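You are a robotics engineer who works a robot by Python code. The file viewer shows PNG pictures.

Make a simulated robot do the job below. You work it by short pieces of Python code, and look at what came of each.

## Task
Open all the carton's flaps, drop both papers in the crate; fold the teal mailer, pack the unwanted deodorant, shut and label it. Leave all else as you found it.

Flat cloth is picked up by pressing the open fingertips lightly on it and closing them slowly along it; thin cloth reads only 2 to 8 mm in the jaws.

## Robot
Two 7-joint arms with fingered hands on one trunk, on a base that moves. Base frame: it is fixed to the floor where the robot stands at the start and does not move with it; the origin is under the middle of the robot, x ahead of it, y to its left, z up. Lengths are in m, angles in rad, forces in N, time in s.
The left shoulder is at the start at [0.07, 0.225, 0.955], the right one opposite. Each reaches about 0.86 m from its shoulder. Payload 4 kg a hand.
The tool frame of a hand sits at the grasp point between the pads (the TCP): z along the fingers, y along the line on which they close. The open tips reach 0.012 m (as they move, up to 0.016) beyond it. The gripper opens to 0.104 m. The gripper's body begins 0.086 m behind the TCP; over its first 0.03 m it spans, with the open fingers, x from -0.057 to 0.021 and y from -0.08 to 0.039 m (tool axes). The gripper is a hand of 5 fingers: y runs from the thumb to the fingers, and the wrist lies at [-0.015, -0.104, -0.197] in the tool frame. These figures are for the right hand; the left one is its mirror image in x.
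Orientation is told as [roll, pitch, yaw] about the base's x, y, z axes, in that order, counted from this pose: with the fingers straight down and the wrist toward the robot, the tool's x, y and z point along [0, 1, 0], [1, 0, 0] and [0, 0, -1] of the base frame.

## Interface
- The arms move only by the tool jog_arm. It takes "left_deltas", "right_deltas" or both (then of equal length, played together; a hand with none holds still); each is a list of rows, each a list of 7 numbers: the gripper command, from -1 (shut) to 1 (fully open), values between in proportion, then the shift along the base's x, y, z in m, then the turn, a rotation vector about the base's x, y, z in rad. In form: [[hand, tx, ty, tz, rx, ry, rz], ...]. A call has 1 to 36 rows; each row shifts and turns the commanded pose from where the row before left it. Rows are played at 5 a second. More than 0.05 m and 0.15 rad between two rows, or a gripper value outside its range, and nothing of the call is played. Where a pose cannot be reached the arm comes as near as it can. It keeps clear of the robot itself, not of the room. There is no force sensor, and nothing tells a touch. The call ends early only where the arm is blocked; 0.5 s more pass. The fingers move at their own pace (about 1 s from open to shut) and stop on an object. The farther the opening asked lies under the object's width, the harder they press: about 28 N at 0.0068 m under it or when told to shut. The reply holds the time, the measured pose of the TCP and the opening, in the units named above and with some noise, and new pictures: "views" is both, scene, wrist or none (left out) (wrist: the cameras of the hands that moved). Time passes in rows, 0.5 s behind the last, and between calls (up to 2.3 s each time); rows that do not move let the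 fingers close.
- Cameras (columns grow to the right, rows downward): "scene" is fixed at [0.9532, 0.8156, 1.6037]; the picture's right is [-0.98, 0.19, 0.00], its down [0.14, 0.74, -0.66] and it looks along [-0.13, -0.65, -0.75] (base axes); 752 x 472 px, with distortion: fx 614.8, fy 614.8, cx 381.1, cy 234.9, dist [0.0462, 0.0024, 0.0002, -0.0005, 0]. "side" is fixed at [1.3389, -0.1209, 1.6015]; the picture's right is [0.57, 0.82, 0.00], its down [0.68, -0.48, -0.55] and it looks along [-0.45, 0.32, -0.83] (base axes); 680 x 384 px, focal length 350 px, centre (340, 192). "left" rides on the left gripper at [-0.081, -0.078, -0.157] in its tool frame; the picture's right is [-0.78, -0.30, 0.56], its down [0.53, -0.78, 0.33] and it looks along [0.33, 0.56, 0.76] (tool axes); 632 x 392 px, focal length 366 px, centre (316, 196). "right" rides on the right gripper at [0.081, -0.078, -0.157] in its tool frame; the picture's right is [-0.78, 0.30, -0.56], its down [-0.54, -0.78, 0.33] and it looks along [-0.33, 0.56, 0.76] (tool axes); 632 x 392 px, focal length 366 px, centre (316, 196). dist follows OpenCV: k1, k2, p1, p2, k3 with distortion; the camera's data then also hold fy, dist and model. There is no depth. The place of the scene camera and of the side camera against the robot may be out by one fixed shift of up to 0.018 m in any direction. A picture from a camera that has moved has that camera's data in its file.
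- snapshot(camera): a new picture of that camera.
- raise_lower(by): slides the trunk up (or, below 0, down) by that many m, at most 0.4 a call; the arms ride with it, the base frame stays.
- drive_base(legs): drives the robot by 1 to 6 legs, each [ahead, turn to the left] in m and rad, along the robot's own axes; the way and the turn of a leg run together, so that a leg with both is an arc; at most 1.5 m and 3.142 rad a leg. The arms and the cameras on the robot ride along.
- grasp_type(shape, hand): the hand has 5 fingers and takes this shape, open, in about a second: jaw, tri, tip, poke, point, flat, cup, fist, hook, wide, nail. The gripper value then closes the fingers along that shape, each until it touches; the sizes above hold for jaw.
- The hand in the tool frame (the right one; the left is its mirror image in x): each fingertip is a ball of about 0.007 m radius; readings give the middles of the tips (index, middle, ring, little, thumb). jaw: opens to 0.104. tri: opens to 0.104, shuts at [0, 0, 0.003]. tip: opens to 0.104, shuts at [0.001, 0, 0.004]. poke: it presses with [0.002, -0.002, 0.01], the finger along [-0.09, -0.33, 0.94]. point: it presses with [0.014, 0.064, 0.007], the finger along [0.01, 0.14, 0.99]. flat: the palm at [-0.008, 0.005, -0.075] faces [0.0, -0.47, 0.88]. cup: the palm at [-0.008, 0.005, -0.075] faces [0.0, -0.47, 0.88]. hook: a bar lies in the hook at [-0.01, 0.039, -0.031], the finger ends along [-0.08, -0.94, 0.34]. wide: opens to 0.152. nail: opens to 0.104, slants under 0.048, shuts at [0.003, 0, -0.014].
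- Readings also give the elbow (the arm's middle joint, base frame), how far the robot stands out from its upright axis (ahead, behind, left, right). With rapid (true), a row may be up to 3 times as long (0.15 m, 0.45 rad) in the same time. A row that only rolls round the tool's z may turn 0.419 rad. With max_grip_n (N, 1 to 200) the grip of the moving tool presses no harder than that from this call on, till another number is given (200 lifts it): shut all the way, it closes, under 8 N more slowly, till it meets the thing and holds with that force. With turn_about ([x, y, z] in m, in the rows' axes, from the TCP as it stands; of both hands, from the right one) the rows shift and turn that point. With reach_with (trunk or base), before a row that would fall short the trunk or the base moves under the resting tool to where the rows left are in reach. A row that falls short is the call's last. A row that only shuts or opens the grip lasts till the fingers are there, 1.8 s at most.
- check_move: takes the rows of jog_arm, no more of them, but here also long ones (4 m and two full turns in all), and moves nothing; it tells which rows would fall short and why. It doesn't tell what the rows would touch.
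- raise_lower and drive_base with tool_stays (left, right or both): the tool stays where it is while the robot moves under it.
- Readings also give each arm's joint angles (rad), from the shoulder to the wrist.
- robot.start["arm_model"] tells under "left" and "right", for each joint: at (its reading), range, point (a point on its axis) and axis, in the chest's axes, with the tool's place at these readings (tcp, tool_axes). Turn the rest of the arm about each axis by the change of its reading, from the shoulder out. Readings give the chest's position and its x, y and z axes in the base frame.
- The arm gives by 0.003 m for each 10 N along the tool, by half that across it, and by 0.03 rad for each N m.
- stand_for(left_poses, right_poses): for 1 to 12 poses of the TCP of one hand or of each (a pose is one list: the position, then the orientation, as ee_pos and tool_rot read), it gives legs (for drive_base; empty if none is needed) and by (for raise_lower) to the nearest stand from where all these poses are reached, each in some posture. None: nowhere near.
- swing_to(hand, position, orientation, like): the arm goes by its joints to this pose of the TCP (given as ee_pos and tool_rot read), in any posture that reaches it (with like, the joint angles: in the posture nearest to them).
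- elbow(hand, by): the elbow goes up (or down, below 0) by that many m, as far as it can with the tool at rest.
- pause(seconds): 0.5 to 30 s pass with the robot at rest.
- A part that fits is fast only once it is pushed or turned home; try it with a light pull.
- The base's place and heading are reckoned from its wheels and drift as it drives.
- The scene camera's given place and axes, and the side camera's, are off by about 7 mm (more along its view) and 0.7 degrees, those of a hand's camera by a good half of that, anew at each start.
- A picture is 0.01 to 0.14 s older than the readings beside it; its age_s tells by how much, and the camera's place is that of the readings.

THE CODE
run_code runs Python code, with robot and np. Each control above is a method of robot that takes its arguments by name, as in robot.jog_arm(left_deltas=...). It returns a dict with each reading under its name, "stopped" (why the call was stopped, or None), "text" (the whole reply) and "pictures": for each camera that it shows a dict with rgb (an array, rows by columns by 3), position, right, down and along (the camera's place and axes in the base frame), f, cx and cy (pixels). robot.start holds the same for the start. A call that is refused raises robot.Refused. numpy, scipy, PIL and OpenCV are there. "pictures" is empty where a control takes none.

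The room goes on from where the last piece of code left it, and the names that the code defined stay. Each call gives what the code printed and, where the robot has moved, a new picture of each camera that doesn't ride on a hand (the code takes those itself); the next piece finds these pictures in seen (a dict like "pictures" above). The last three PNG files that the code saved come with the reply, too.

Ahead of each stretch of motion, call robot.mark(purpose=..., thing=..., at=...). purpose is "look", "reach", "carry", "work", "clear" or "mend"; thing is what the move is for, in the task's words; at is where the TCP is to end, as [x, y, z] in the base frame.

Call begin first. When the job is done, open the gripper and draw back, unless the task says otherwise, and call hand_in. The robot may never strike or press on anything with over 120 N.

Request:
begin()

```text
The code runs in /workdir/runs/start0.
time_s: 0.0
left_ee_pos: [0.4593, 0.2148, 0.8935]
left_tool_rot: [0.001, 0.001, -0.002]
left_finger_gap: 0.1037
left_shape: jaw
left_fingertips: [[-0.0055, 0.0591, 0.0028], [0.011, 0.0591, 0.0029], [0.0279, 0.0602, -0.0001], [0.0425, 0.0568, -0.0189], [0.0002, -0.0586, 0.0022]]
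left_joint angles: [1.218, 0.826, -0.611, 2.243, 1.124, -2.011, 1.002]
left_elbow: [0.2952, 0.4582, 0.8913]
right_ee_pos: [0.5657, -0.2299, 0.8992]
right_tool_rot: [0.001, 0.001, -0.001]
right_finger_gap: 0.1038
right_shape: jaw
right_fingertips: [[0.0055, 0.0582, 0.0035], [-0.0114, 0.0592, 0.0041], [-0.0273, 0.0585, 0.0003], [-0.0428, 0.0573, -0.0188], [0.0, -0.0592, 0.0026]]
right_joint angles: [1.145, 0.559, -0.454, 1.854, 0.766, -2.011, 0.592]
right_elbow: [0.3374, -0.392, 0.8521]
trunk travel left (down, up): [-0.45, 0.49]
robot x, y, heading: [-0.0021, -0.0008, -0.0]
stands out: [0.642, 0.27, 0.537, 0.47]
chest position: [0.0002, 0.0006, 0.9546]
chest axes: [[1.0, 0.0, -0.0002], [0.0, 1.0, 0.0], [0.0002, 0.0, 1.0]]
at 0 s; pictures: scene, side
```

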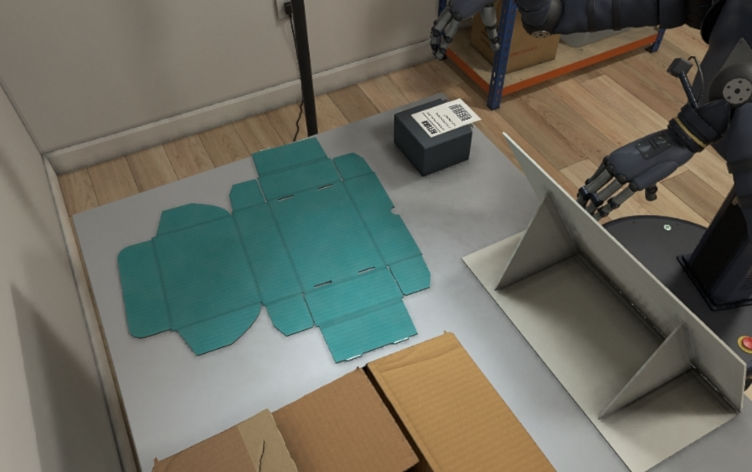

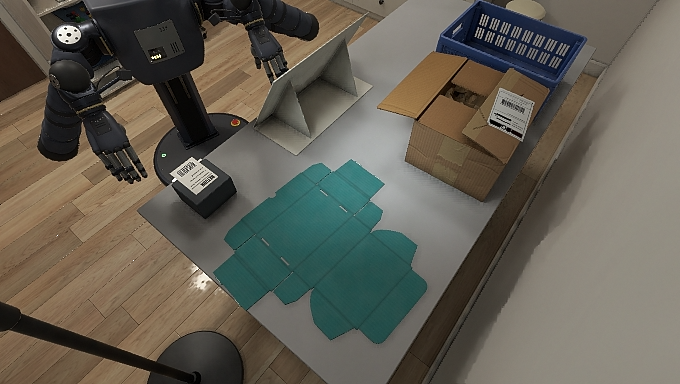

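```python
from PIL import Image
import os, json
print(os.getcwd())
print(robot.start.keys())
for k,v in robot.start.items():
    if k not in ('pictures','text'): print(k, v)
print(robot.start['text'])
def save(p,name,scale=2):
    im=Image.fromarray(p['rgb'])
    im=im.resize((int(im.width*scale),int(im.height*scale)),Image.LANCZOS)
    im.save(name)
P={}
for c in ['scene','side','left','right']:
    r=robot.snapshot(camera=c)
    P[c]=r['pictures'][c]
    print(c,{k:v for k,v in P[c].items() if k!='rgb'})
save(P['side'],'side.png',2.5)
save(P['left'],'left.png')
save(P['right'],'right.png')
```

```text
/workdir/runs/start0
dict_keys(['stopped', 'text', 'time_s', 'left_ee_pos', 'left_tool_rot', 'left_finger_gap', 'left_shape', 'left_fingertips', 'left_joint angles', 'left_elbow', 'right_ee_pos', 'right_tool_rot', 'right_finger_gap', 'right_shape', 'right_fingertips', 'right_joint angles', 'right_elbow', 'trunk travel left (down, up)', 'robot x, y, heading', 'stands out', 'chest position', 'chest axes', 'pictures', 'arm_model'])
stopped None
time_s 0.0
left_ee_pos [0.4593, 0.2148, 0.8935]
left_tool_rot [0.001, 0.001, -0.002]
left_finger_gap 0.1037
left_shape jaw
left_fingertips [[-0.0055, 0.0591, 0.0028], [0.011, 0.0591, 0.0029], [0.0279, 0.0602, -0.0001], [0.0425, 0.0568, -0.0189], [0.0002, -0.0586, 0.0022]]
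left_joint angles [1.218, 0.826, -0.611, 2.243, 1.124, -2.011, 1.002]
left_elbow [0.2952, 0.4582, 0.8913]
right_ee_pos [0.5657, -0.2299, 0.8992]
right_tool_rot [0.001, 0.001, -0.001]
right_finger_gap 0.1038
right_shape jaw
right_fingertips [[0.0055, 0.0582, 0.0035], [-0.0114, 0.0592, 0.0041], [-0.0273, 0.0585, 0.0003], [-0.0428, 0.0573, -0.0188], [0.0, -0.0592, 0.0026]]
right_joint angles [1.145, 0.559, -0.454, 1.854, 0.766, -2.011, 0.592]
right_elbow [0.3374, -0.392, 0.8521]
trunk travel left (down, up) [-0.45, 0.49]
robot x, y, heading [-0.0021, -0.0008, -0.0]
stands out [0.642, 0.27, 0.537, 0.47]
chest position [0.0002, 0.0006, 0.9546]
chest axes [[1.0, 0.0, -0.0002], [0.0, 1.0, 0.0], [0.0002, 0.0, 1.0]]
arm_model {'left': {'at': [1.21807, 0.82467, -0.61139, 2.24345, 1.12434, -2.0101, 1.00147], 'range': [[-1.15192, 2.96706], [-0.40143, 2.56563], [-2.56563, 2.56563], [0.03491, 2.51327], [-2.86234, 2.86234], [-2.00713, 2.00713], [-3.00197, 3.00197]], 'point': [[0.0698, 0.155, 0.0001], [0.0698, 0.225, 0.0001], [0.1329, 0.2977, -0.0231], [0.2936, 0.4595, -0.0648], [0.3253, 0.3905, 0.0021], [0.3535, 0.2298, 0.1356], [0.3866, 0.2298, 0.0917]], 'axis': [[0.0, -1.0, 0.0], [0.3453, 0.0, 0.9385], [-0.637, -0.7344, 0.2344], [0.3661, -0.5558, -0.7464], [-0.1337, 0.7623, -0.6332], [-0.6726, -0.5391, -0.507], [-0.6019, -0.0001, 0.7986]], 'slides': [False, False, False, False, False, False, False], 'tcp': [0.458, 0.2149, -0.0616], 'tool_axes': [[0.0, 1.0, 0.0001], [1.0, 0.0, 0.0001], [0.0001, 0.0001, -1.0]]}, 'right': {'at': [1.14424, 0.55868, -0.45361, 1.85441, 0.7669, -2.00992, 0.59132], 'range': [[-1.15192, 2.96706], [-0.40143, 2.56563], [-2.56563, 2.56563], [0.03491, 2.51327], [-2.86234, 2.86234], [-2.00713, 2.00713], [-3.00197, 3.00197]], 'point': [[0.0698, -0.155, 0.0001], [0.0698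, -0.225, 0.0001], [0.1463, -0.2775, -0.0346], [0.3363, -0.3925, -0.1012], [0.3885, -0.3505, -0.0254], [0.461, -0.244, 0.1415], [0.4941, -0.244, 0.0976]], 'axis': [[0.0, -1.0, 0.0], [-0.4135, 0.0, -0.9105], [0.7721, -0.53, -0.3507], [-0.2526, -0.7622, 0.596], [0.3439, 0.505, 0.7916], [0.4457, -0.8298, 0.3358], [0.6019, 0.0001, -0.7986]], 'slides': [False, False, False, False, False, False, False], 'tcp': [0.5654, -0.229, -0.0557], 'tool_axes': [[-0.0007, 1.0, -0.0004], [1.0, 0.0007, 0.0001], [0.0001, -0.0004, -1.0]]}}
time_s: 0.0
left_ee_pos: [0.4593, 0.2148, 0.8935]
left_tool_rot: [0.001, 0.001, -0.002]
left_finger_gap: 0.1037
left_shape: jaw
left_fingertips: [[-0.0055, 0.0591, 0.0028], [0.011, 0.0591, 0.0029], [0.0279, 0.0602, -0.0001], [0.0425, 0.0568, -0.0189], [0.0002, -0.0586, 0.0022]]
left_joint angles: [1.218, 0.826, -0.611, 2.243, 1.124, -2.011, 1.002]
left_elbow: [0.2952, 0.4582, 0.8913]
right_ee_pos: [0.5657, -0.2299, 0.8992]
right_tool_rot: [0.001, 0.001, -0.001]
right_finger_gap: 0.1038
right_shape: jaw
right_fingertips: [[0.0055, 0.0582, 0.0035], [-0.0114, 0.0592, 0.0041], [-0.0273, 0.0585, 0.0003], [-0.0428, 0.0573, -0.0188], [0.0, -0.0592, 0.0026]]
right_joint angles: [1.145, 0.559, -0.454, 1.854, 0.766, -2.011, 0.592]
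right_elbow: [0.3374, -0.392, 0.8521]
trunk travel left (down, up): [-0.45, 0.49]
robot x, y, heading: [-0.0021, -0.0008, -0.0]
stands out: [0.642, 0.27, 0.537, 0.47]
chest position: [0.0002, 0.0006, 0.9546]
chest axes: [[1.0, 0.0, -0.0002], [0.0, 1.0, 0.0], [0.0002, 0.0, 1.0]]
scene {'position': array([0.9532, 0.8156, 1.6037]), 'right': array([-0.9818,  0.19  ,  0.    ]), 'down': array([ 0.1428,  0.7379, -0.6596]), 'along': array([-0.1253, -0.6476, -0.7516]), 'f': 614.8, 'cx': 381.1, 'cy': 234.9, 'fy': 614.8, 'dist': array([ 0.0462,  0.0024,  0.0002, -0.0005,  0.    ]), 'model': 'radial', 'age_s': 0.106}
side {'position': array([ 1.3389, -0.1209,  1.6015]), 'right': array([0.5735, 0.8192, 0.    ]), 'down': array([ 0.6839, -0.4788, -0.5505]), 'along': array([-0.451 ,  0.3157, -0.8348]), 'f': 350.4, 'cx': 340.0, 'cy': 192.0, 'age_s': 0.095}
left {'position': array([0.38  , 0.1329, 1.0513]), 'right': array([-0.2958, -0.7767, -0.5561]), 'down': array([-0.7765,  0.5346, -0.3336]), 'along': array([ 0.5564,  0.3332, -0.7613]), 'f': 365.6, 'cx': 316.0, 'cy': 196.0, 'age_s': 0.092}
right {'position': array([ 0.4876, -0.1474,  1.0549]), 'right': array([ 0.2956, -0.7765,  0.5565]), 'down': array([-0.7773, -0.5342, -0.3324]), 'along': array([ 0.5554, -0.3343, -0.7614]), 'f': 365.6, 'cx': 316.0, 'cy': 196.0, 'age_s': 0.091}
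at 0 s; pictures: side.png, left.png, right.png
```

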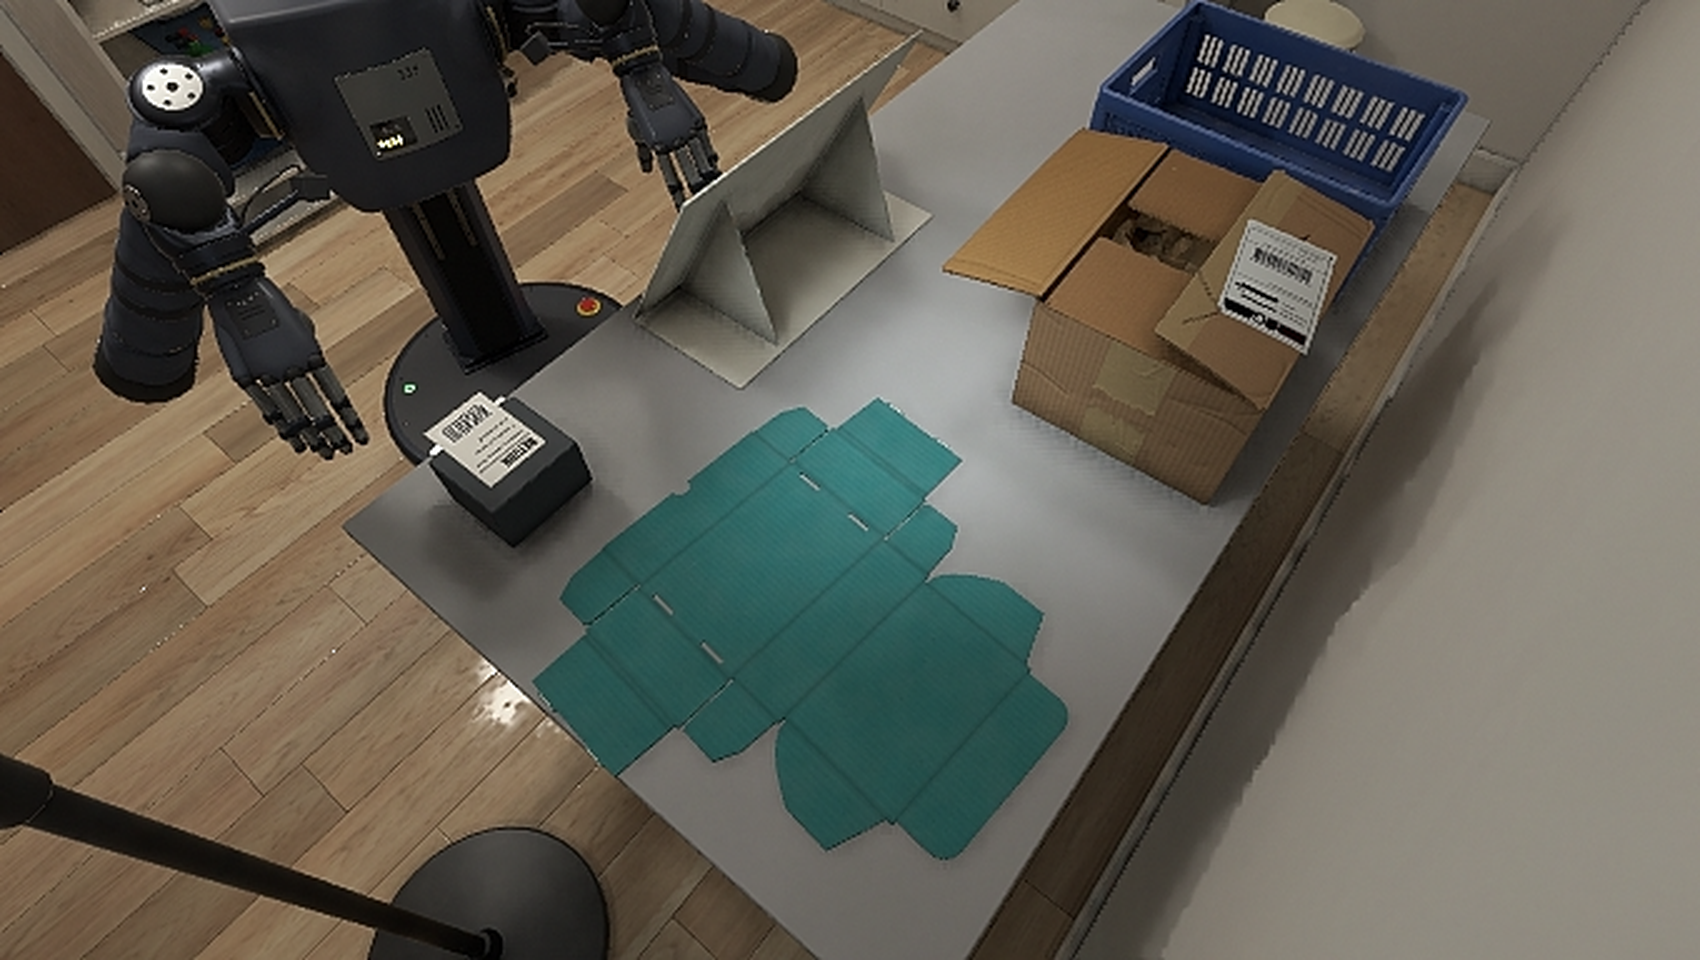

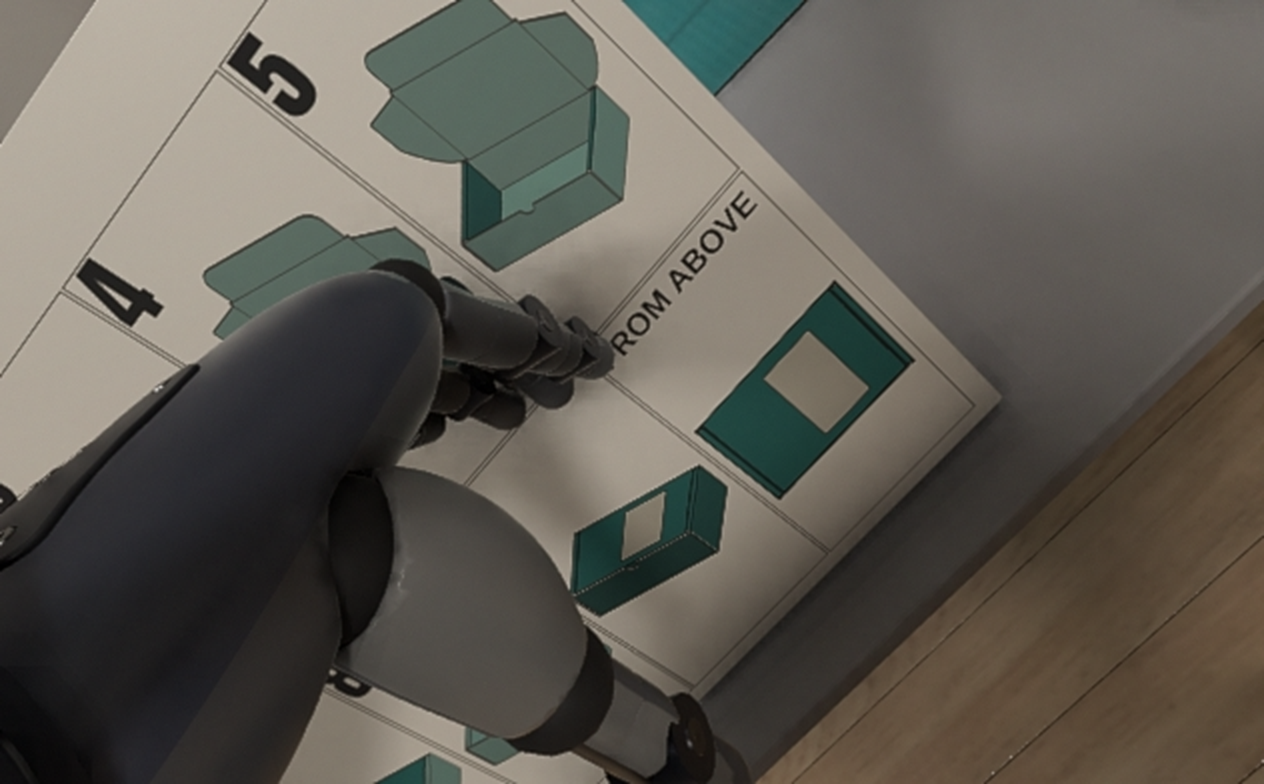

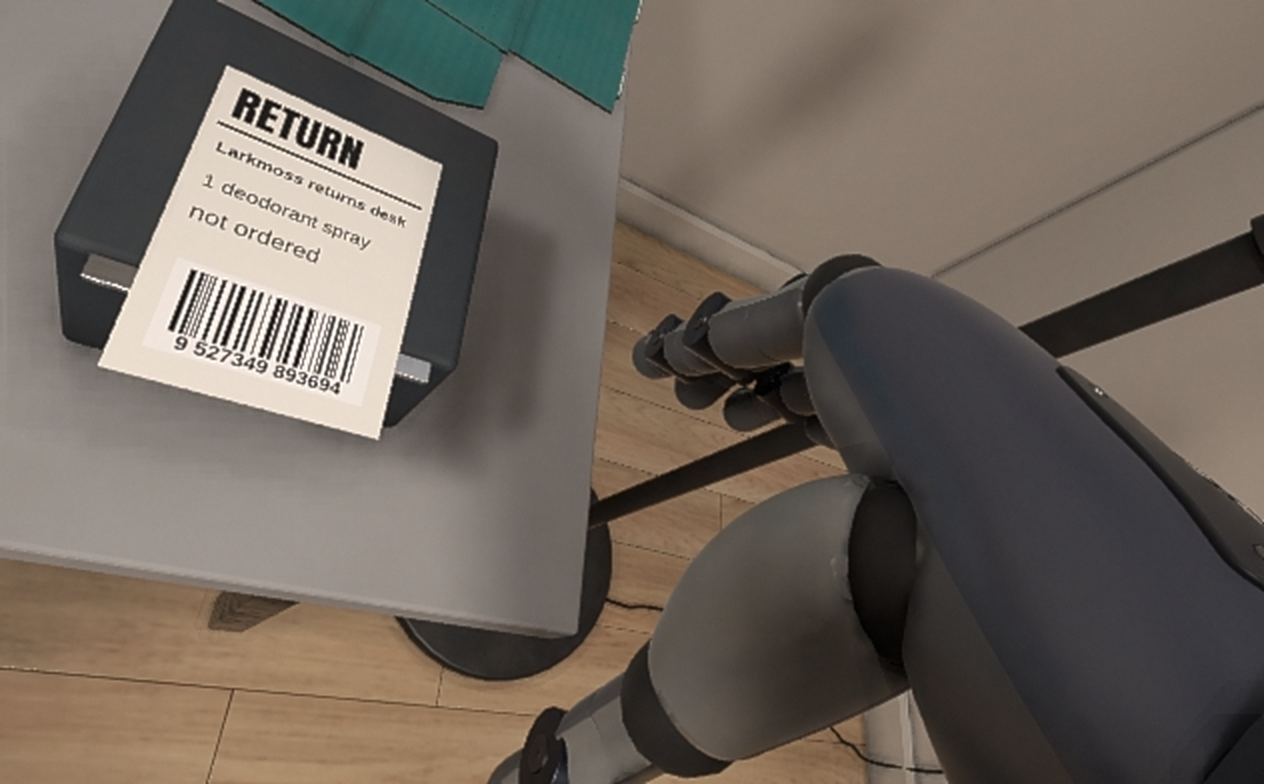

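```python
import cv2
from scipy.spatial.transform import Rotation as Rot
def ray(p,u,v):
    f=p['f']; fy=p.get('fy',f)
    if 'dist' in p and p['dist'] is not None:
        K=np.array([[f,0,p['cx']],[0,fy,p['cy']],[0,0,1.]])
        xy=cv2.undistortPoints(np.array([[[u,v]]],float),K,np.array(p['dist'],float))[0,0]
    else:
        xy=np.array([(u-p['cx'])/f,(v-p['cy'])/fy])
    d=xy[0]*np.array(p['right'])+xy[1]*np.array(p['down'])+np.array(p['along'])
    return np.array(p['position'],float), d/np.linalg.norm(d)
def onz(p,u,v,z):
    o,d=ray(p,u,v); return o+d*(z-o[2])/d[2]
def onplane(p,u,v,pt,n):
    o,d=ray(p,u,v); n=np.array(n,float); return o+d*((np.array(pt)-o)@n)/(d@n)
def tri(*obs):
    A=np.zeros((3,3));b=np.zeros(3);R=[]
    for p,u,v in obs:
        o,d=ray(p,u,v); M=np.eye(3)-np.outer(d,d); A+=M;b+=M@o;R.append((o,M))
    x=np.linalg.solve(A,b)
    return x,[float(np.linalg.norm(M@(x-o))) for o,M in R]
def proj(p,X):
    X=np.atleast_2d(np.array(X,float))-np.array(p['position'])
    z=X@np.array(p['along']); x=X@np.array(p['right'])/z; y=X@np.array(p['down'])/z
    if 'dist' in p and p['dist'] is not None:
        k1,k2,p1,p2,k3=p['dist']; r2=x*x+y*y; s=1+k1*r2+k2*r2*r2+k3*r2**3
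        x,y=x*s+2*p1*x*y+p2*(r2+2*x*x), y*s+p1*(r2+2*y*y)+2*p2*x*y
    return np.stack([p['cx']+p['f']*x,p['cy']+p.get('fy',p['f'])*y],1)
from PIL import ImageDraw
def crop(p,name,box=None,scale=4,grid=20,pts=None,lines=None,gamma=1.0):
    rgb=p['rgb']
    if gamma!=1.0: rgb=(255*(rgb/255.)**gamma).astype(np.uint8)
    im=Image.fromarray(rgb)
    if box is None: box=(0,0,im.width,im.height)
    im=im.crop(box).resize((int((box[2]-box[0])*scale),int((box[3]-box[1])*scale)),Image.BICUBIC)
    d=ImageDraw.Draw(im)
    T=lambda u,v:((u+0.5-box[0])*scale,(v+0.5-box[1])*scale)
    if grid:
        for u in range((box[0]//grid+1)*grid,box[2],grid):
            x,_=T(u,0); d.line([(x,0),(x,8)],fill=(255,255,0)); d.text((x+2,8),str(u),fill=(255,255,0))
            for v in range((box[1]//grid+1)*grid,box[3],grid):
                _,y=T(u,v); d.point([(x,y),(x+1,y),(x-1,y),(x,y+1),(x,y-1)],fill=(255,255,0))
        for v in range((box[1]//grid+1)*grid,box[3],grid):
            _,y=T(0,v); d.line([(0,y),(8,y)],fill=(255,255,0)); d.text((10,y-5),str(v),fill=(255,255,0))
    if pts is not None:
        for u,v in proj(p,pts):
            x,y=T(u,v); d.ellipse([x-3,y-3,x+3,y+3],outline=(255,0,0))
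    if lines is not None:
        for L in lines:
            uv=proj(p,L); d.line([T(u,v) for u,v in uv],fill=(255,0,0))
    im.save(name)
np.set_printoptions(precision=4,suppress=True,linewidth=160)
P0=dict(P)
crop(P['scene'],'a.png',(100,120,450,380),4.5)
crop(P['side'],'b.png',(200,150,440,355),6)
crop(P['side'],'c.png',(360,0,610,215),6)
```

```text
at 0 s; pictures: a.png, b.png, c.png
```

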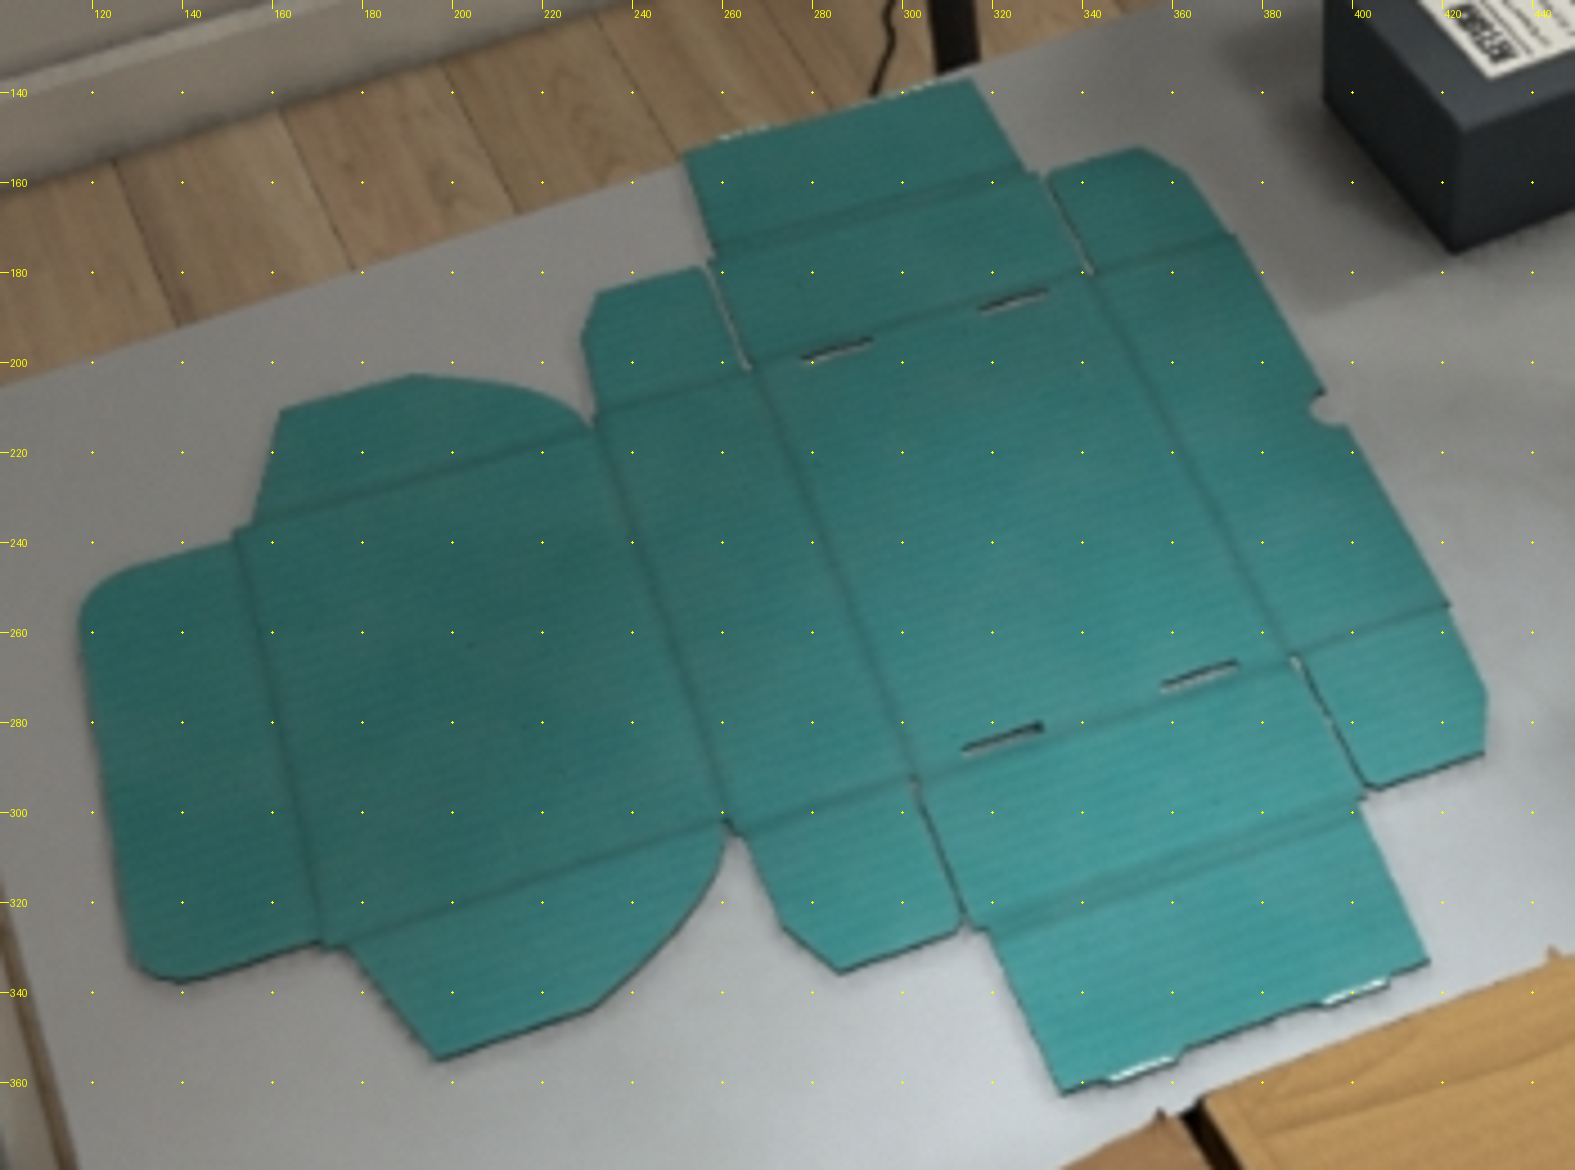

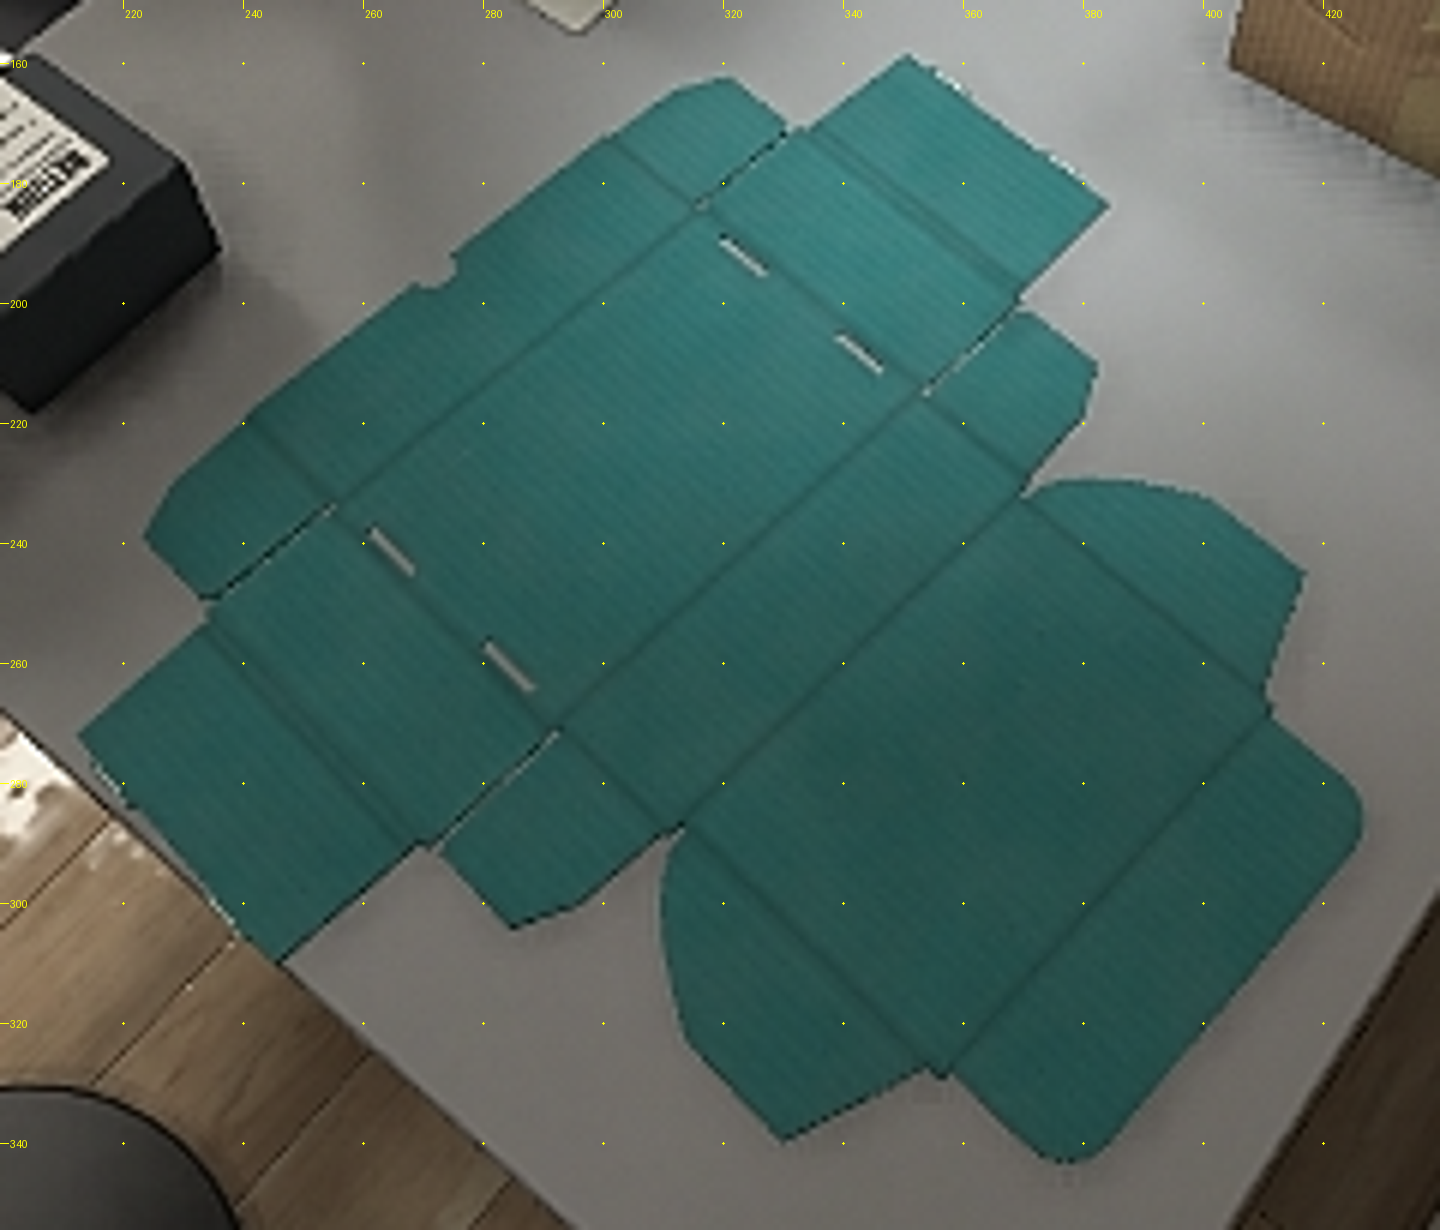

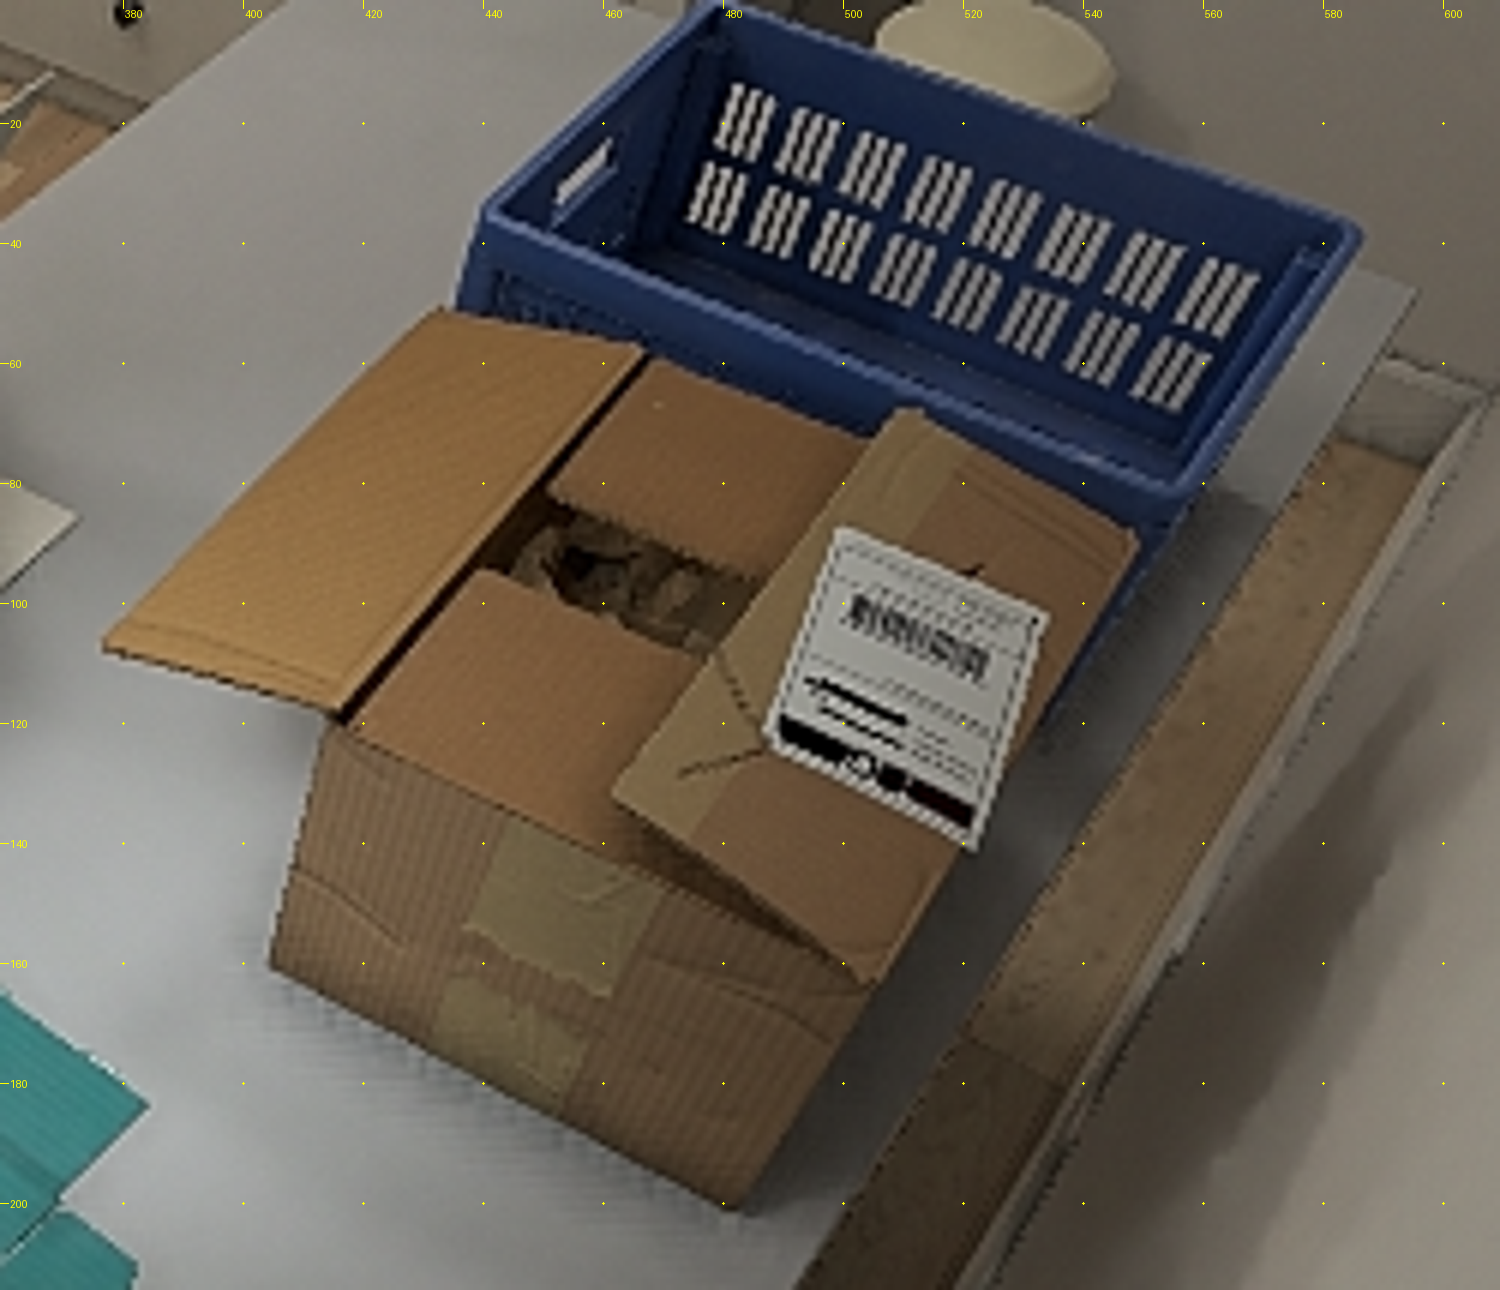

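```python
S=lambda x,y:(x/4.5+99.5,y/4.5+119.5)
D=lambda x,y:(x/6+199.5,y/6+149.5)
m={'Rflap_n':((970,80),(78,735)),'Rflap_f':((683,152),(277,963)),'Lflap_n':((1430,962),(908,56)),'Lflap_f':((1060,1094),(1110,206)),
'slotRn':((1013,299),(392,551)),'slotRf':((837,350),(509,667)),'slotLn':((1199,676),(744,257)),'slotLf':((1003,738),(859,353)),
'lidearR':((281,410),(783,1141)),'lidearL':((438,1060),(1305,573)),
'flRn':((1095,273),(332,508)),'flRf':((750,370),(557,732)),'flLn':((1293,655),(700,207)),'flLf':((913,780),(925,393)),
'lidcR':((233,532),(943,1078)),'lidcL':((322,947),(1272,712)),'bearL':((840,972),(1098,365)),'bearR':((597,293),(512,928))}
for k,(a,b) in m.items():
    x,e=tri((P['scene'],*S(*a)),(P['side'],*D(*b))); print(k,x,np.round(e,4))
crop(P['scene'],'a.png',(380,60,752,472),3)
crop(P['side'],'b.png',(120,0,400,240),5)
crop(P['scene'],'c.png',(120,310,580,472),3.4)
```

```text
Rflap_n [ 0.8989 -0.2013  0.7646] [0.0012 0.0012]
Rflap_f [ 1.0318 -0.175   0.7659] [0.0002 0.0002]
Lflap_n [0.7949 0.2995 0.7492] [0.0016 0.0016]
Lflap_f [0.9311 0.3259 0.7495] [0.0007 0.0007]
slotRn [ 0.8982 -0.0545  0.7623] [0.0012 0.0012]
slotRf [ 0.9751 -0.0392  0.7617] [0.0002 0.0002]
slotLn [0.854  0.1593 0.7548] [0.001 0.001]
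slotLf [0.9313 0.1739 0.7551] [0.0004 0.0004]
lidearR [ 1.2014 -0.0484  0.7626] [0.0036 0.0036]
lidearL [1.1379 0.2717 0.7532] [0.004 0.004]
flRn [ 0.8614 -0.0665  0.759 ] [0.0023 0.0023]
flRf [ 1.0117 -0.0368  0.7597] [0.0007 0.0007]
flLn [0.8169 0.1574 0.7558] [0.0017 0.0017]
flLf [0.9667 0.1867 0.7549] [0.0008 0.0008]
lidcR [1.2177 0.0146 0.7601] [0.0041 0.0041]
lidcL [1.1782 0.2171 0.7538] [0.0042 0.0042]
bearL [1.0005 0.2632 0.752 ] [0.0016 0.0016]
bearR [ 1.0728 -0.0928  0.7633] [0.0011 0.0011]
at 0 s; pictures: a.png, b.png, c.png
```

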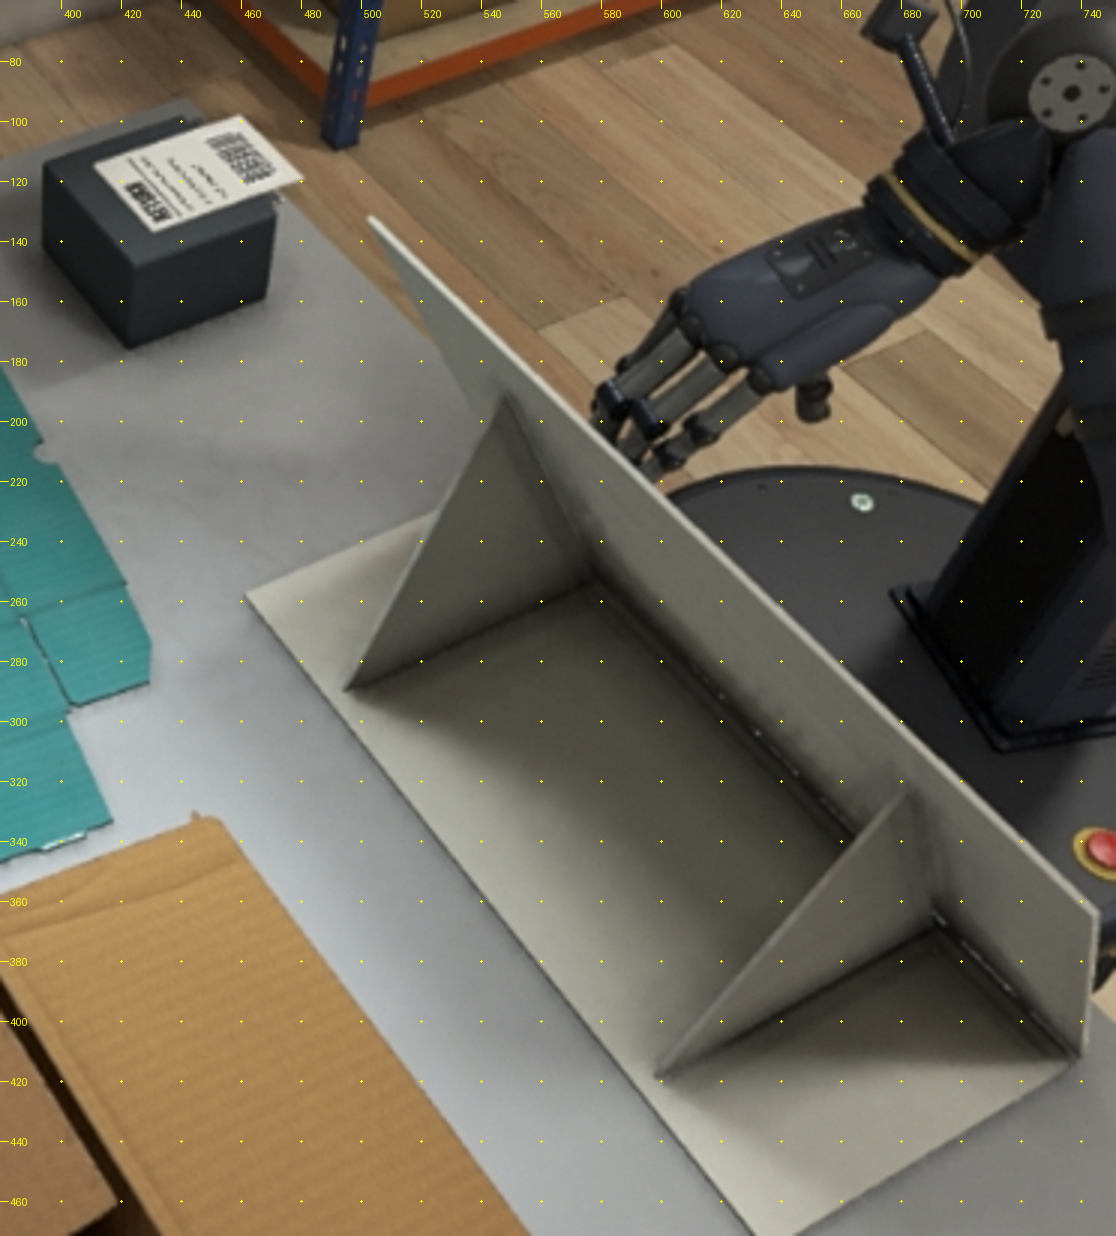

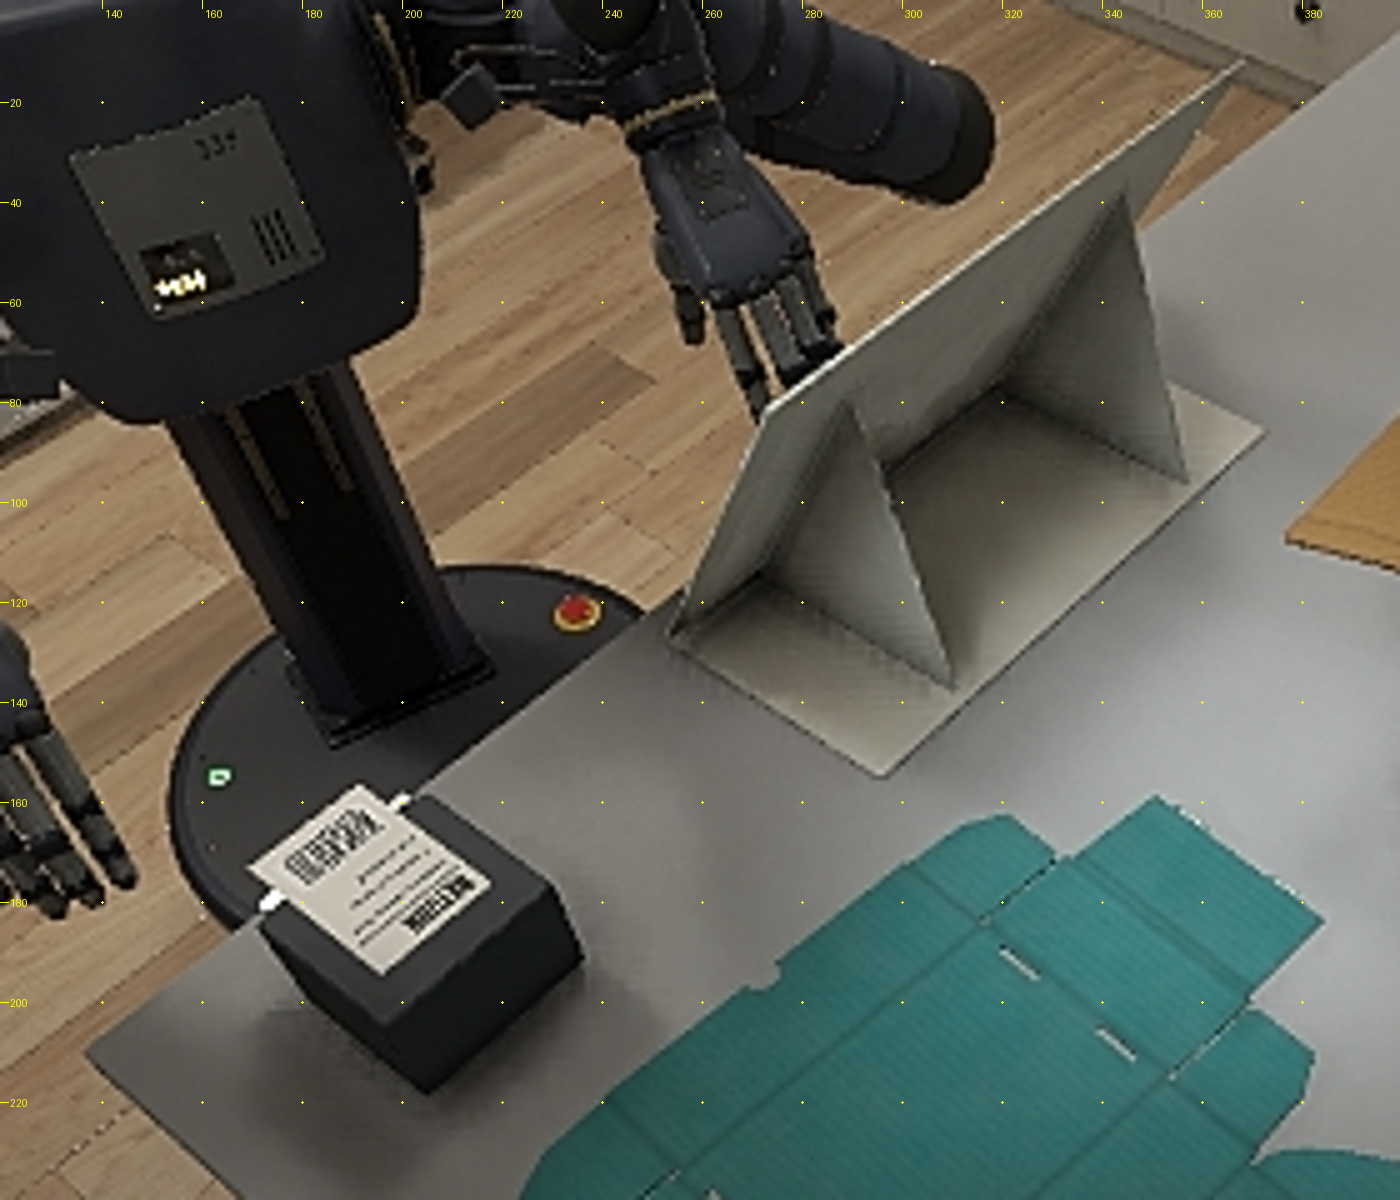

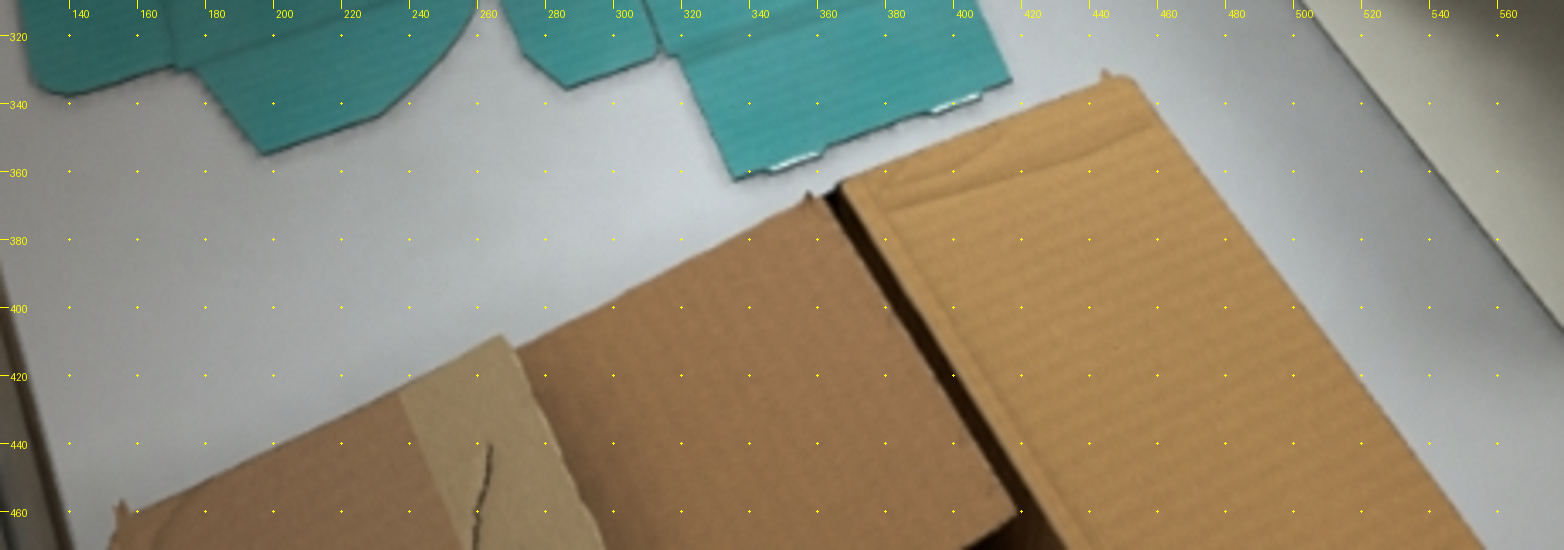

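```python
from scipy.optimize import least_squares
def C(sc,ox,oy): return lambda x,y:(x/sc+ox-0.5,y/sc+oy-0.5)
Sa=C(3,380,60); Db=C(5,120,0); Sc=C(3.4,120,310); Dc=C(6,360,0); H=C(2,0,0)
obs={}
for k,(a,b) in m.items(): obs[k]=[('scene',S(*a)),('side',D(*b))]
obs['Rflap_n'].append(('right',H(612,111)))
obs['labTL']=[('scene',Sa(152,231)),('side',Db(492,881)),('right',H(226,66))]
obs['labTR']=[('scene',Sa(95,163)),('side',Db(382,975)),('right',H(442,164))]
obs['labBL']=[('scene',Sa(304,177)),('side',Db(360,785)),('right',H(98,366))]
obs['labBR']=[('scene',Sa(241,115)),('side',Db(247,866)),('right',H(380,438))]
obs['tabNR']=[('scene',Sa(187,98)),('side',Db(85,1053)),('right',H(578,632))]
obs['dispFL0']=[('scene',Sa(129,349)),('side',Db(585,958))]
obs['dispFR0']=[('scene',Sa(43,249)),('side',Db(428,1093))]
obs['dispFR1']=[('scene',Sa(43,165)),('side',Db(385,1025)),('right',H(497,143))]
obs['stFR']=[('scene',Sa(246,595)),('side',Db(882,777))]
obs['stTR']=[('scene',Sa(371,217)),('side',Db(768,410))]
obs['stTL']=[('scene',Sa(1098,914)),('side',Db(1243,62))]
obs['stGR']=[('scene',Sa(345,690)),('side',Db(953,688))]
obs['stGL']=[('scene',Sa(655,1076)),('side',Db(1188,483))]
obs['stNR']=[('left',H(1000,398)),('side',Db(668,640))]
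obs['cNR']=[('scene',Sc(830,190)),('side',Dc(345,725))]
obs['cNflapR']=[('scene',Sc(1125,78)),('side',Dc(103,648))]
obs['cFflapR']=[('scene',Sc(500,335)),('side',Dc(612,795))]
obs['cFR']=[('scene',Sc(120,520)),('side',Dc(875,985))]
obs['cRminN']=[('scene',Sc(1017,515)),('side',Dc(480,570))]
obs['rindex']=[('side',Db(125,878))]
obs['rmid']=[('side',Db(90,897))]
obs['rring']=[('side',Db(55,908))]
R0=np.array([[0,1,0],[1,0,0],[0,0,-1.]]).T
def toolR(rpy): return Rot.from_euler('xyz',rpy).as_matrix()@R0
st=robot.start
tipsR=np.array(st['right_ee_pos'])+np.array(st['right_fingertips'])@toolR(st['right_tool_rot']).T
tipsL=np.array(st['left_ee_pos'])+np.array(st['left_fingertips'])@toolR(st['left_tool_rot']).T
known={'rindex':tipsR[0],'rmid':tipsR[1],'rring':tipsR[2]}
def adj(p,c):
    q=dict(p); A=np.stack([p['right'],p['down'],p['along']],1)
    q['position']=np.array(p['position'])+A@c[:3]
    A2=A@Rot.from_rotvec(c[3:6]).as_matrix()
    q['right'],q['down'],q['along']=A2.T
    return q
cams=['scene','side','left','right']
names=list(obs)
X0=np.array([known[k] if k in known else tri(*[(P0[c],*uv) for c,uv in obs[k]])[0] for k in names])
flat=['slotRn','slotRf','slotLn','slotLf','flRn','flRf','flLn','flLf']
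flat2=['tabNR','dispFL0','dispFR0','stFR','Rflap_n','Rflap_f','Lflap_n','Lflap_f','lidcR','lidcL']
def res(v):
    cc=v[:24].reshape(4,6); sh=v[24:27]; zt=v[27]; X=v[28:].reshape(-1,3); r=[]
    Q={c:adj(P0[c],cc[i]) for i,c in enumerate(cams)}
    for c in ('scene','side'): Q[c]['position']=Q[c]['position']+sh
    for k,x in zip(names,X):
        for c,uv in obs[k]: r+=list((proj(Q[c],x)[0]-uv)/0.6)
        if k in known: r+=list((x-known[k])/0.002)
        if k in flat: r.append((x[2]-zt-0.002)/0.0005)
        if k in flat2: r.append((x[2]-zt-0.002)/0.003)
    for i in range(4):
        s=1 if i<2 else 0.55
        r+=list(cc[i,:3]/(s*np.array([0.004,0.004,0.007])))+list(cc[i,3:]/(s*0.008))
    r+=list(sh/0.008)
    return np.array(r)
sol=least_squares(res,np.r_[np.zeros(27),0.755,X0.ravel()],loss='soft_l1')
v=sol.x; print(v[:24].reshape(4,6),v[24:28],sol.cost)
XX=dict(zip(names,v[28:].reshape(-1,3)))
for k in names: print(k,XX[k])
CAL={c:v[6*i:6*i+6].copy() for i,c in enumerate(cams)}
for c in ('scene','side'):
    A=np.stack([P0[c]['right'],P0[c]['down'],P0[c]['along']],1); CAL[c][:3]+=A.T@v[24:27]
Q={c:adj(P0[c],CAL[c]) for c in cams}
crop(Q['scene'],'a.png',(400,0,752,250),4,pts=np.r_[tipsR,tipsL],gamma=0.6)
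crop(Q['side'],'b.png',(60,20,320,200),5,pts=np.r_[tipsR,tipsL],gamma=0.6)
crop(Q['right'],'c.png',None,2,pts=np.r_[tipsR],gamma=0.6)
```

```text
[[ 0.0022  0.0024  0.0084 -0.0041  0.0031  0.0061]
 [ 0.0005 -0.0007 -0.015   0.0046  0.0015  0.0014]
 [-0.0001  0.0001  0.0002 -0.0001 -0.0002  0.    ]
 [ 0.0021  0.0005  0.0026 -0.0013  0.0006  0.    ]] [-0.0049  0.0035 -0.0025  0.7473] 13.197155578152945
Rflap_n [ 0.8852 -0.2003  0.7497]
Rflap_f [ 1.02   -0.1743  0.7498]
Lflap_n [0.7867 0.3103 0.7486]
Lflap_f [0.9231 0.3362 0.7487]
slotRn [ 0.8856 -0.05    0.7494]
slotRf [ 0.9636 -0.0344  0.7493]
slotLn [0.8439 0.1686 0.7493]
slotLf [0.9218 0.1831 0.7493]
lidearR [ 1.193  -0.0451  0.7494]
lidearL [1.1303 0.2805 0.7492]
flRn [ 0.8487 -0.0606  0.7492]
flRf [ 1.0009 -0.0313  0.7492]
flLn [0.8064 0.1662 0.7494]
flLf [0.9574 0.1957 0.7493]
lidcR [1.2097 0.0192 0.7488]
lidcL [1.1706 0.2253 0.7484]
bearL [0.9921 0.2729 0.7486]
bearR [ 1.0621 -0.0898  0.7495]
labTL [ 0.6726 -0.0669  0.8247]
labTR [ 0.6943 -0.1404  0.8255]
labBL [ 0.5621 -0.1001  0.8245]
labBR [ 0.5842 -0.1735  0.8252]
tabNR [ 0.5828 -0.3021  0.7471]
dispFL0 [ 0.6917 -0.04    0.7498]
dispFR0 [ 0.7253 -0.1521  0.7487]
dispFR1 [ 0.7262 -0.1527  0.8212]
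stFR [0.6742 0.1759 0.7495]
stTR [0.6348 0.1631 1.0156]
stTL [0.5095 0.57   1.012 ]
stGR [0.6391 0.2534 0.7507]
stGL [0.5668 0.4987 0.7506]
stNR [0.4945 0.1181 0.7551]
cNR [0.8946 0.4477 0.9261]
cNflapR [0.7724 0.4084 0.9003]
cFflapR [1.0106 0.4921 0.952 ]
cFR [1.134  0.5196 0.932 ]
cRminN [0.856  0.5725 0.9249]
rindex [ 0.6237 -0.2234  0.8957]
rmid [ 0.6247 -0.2413  0.8952]
rring [ 0.6244 -0.2572  0.8986]
at 0 s; pictures: a.png, b.png, c.png
```

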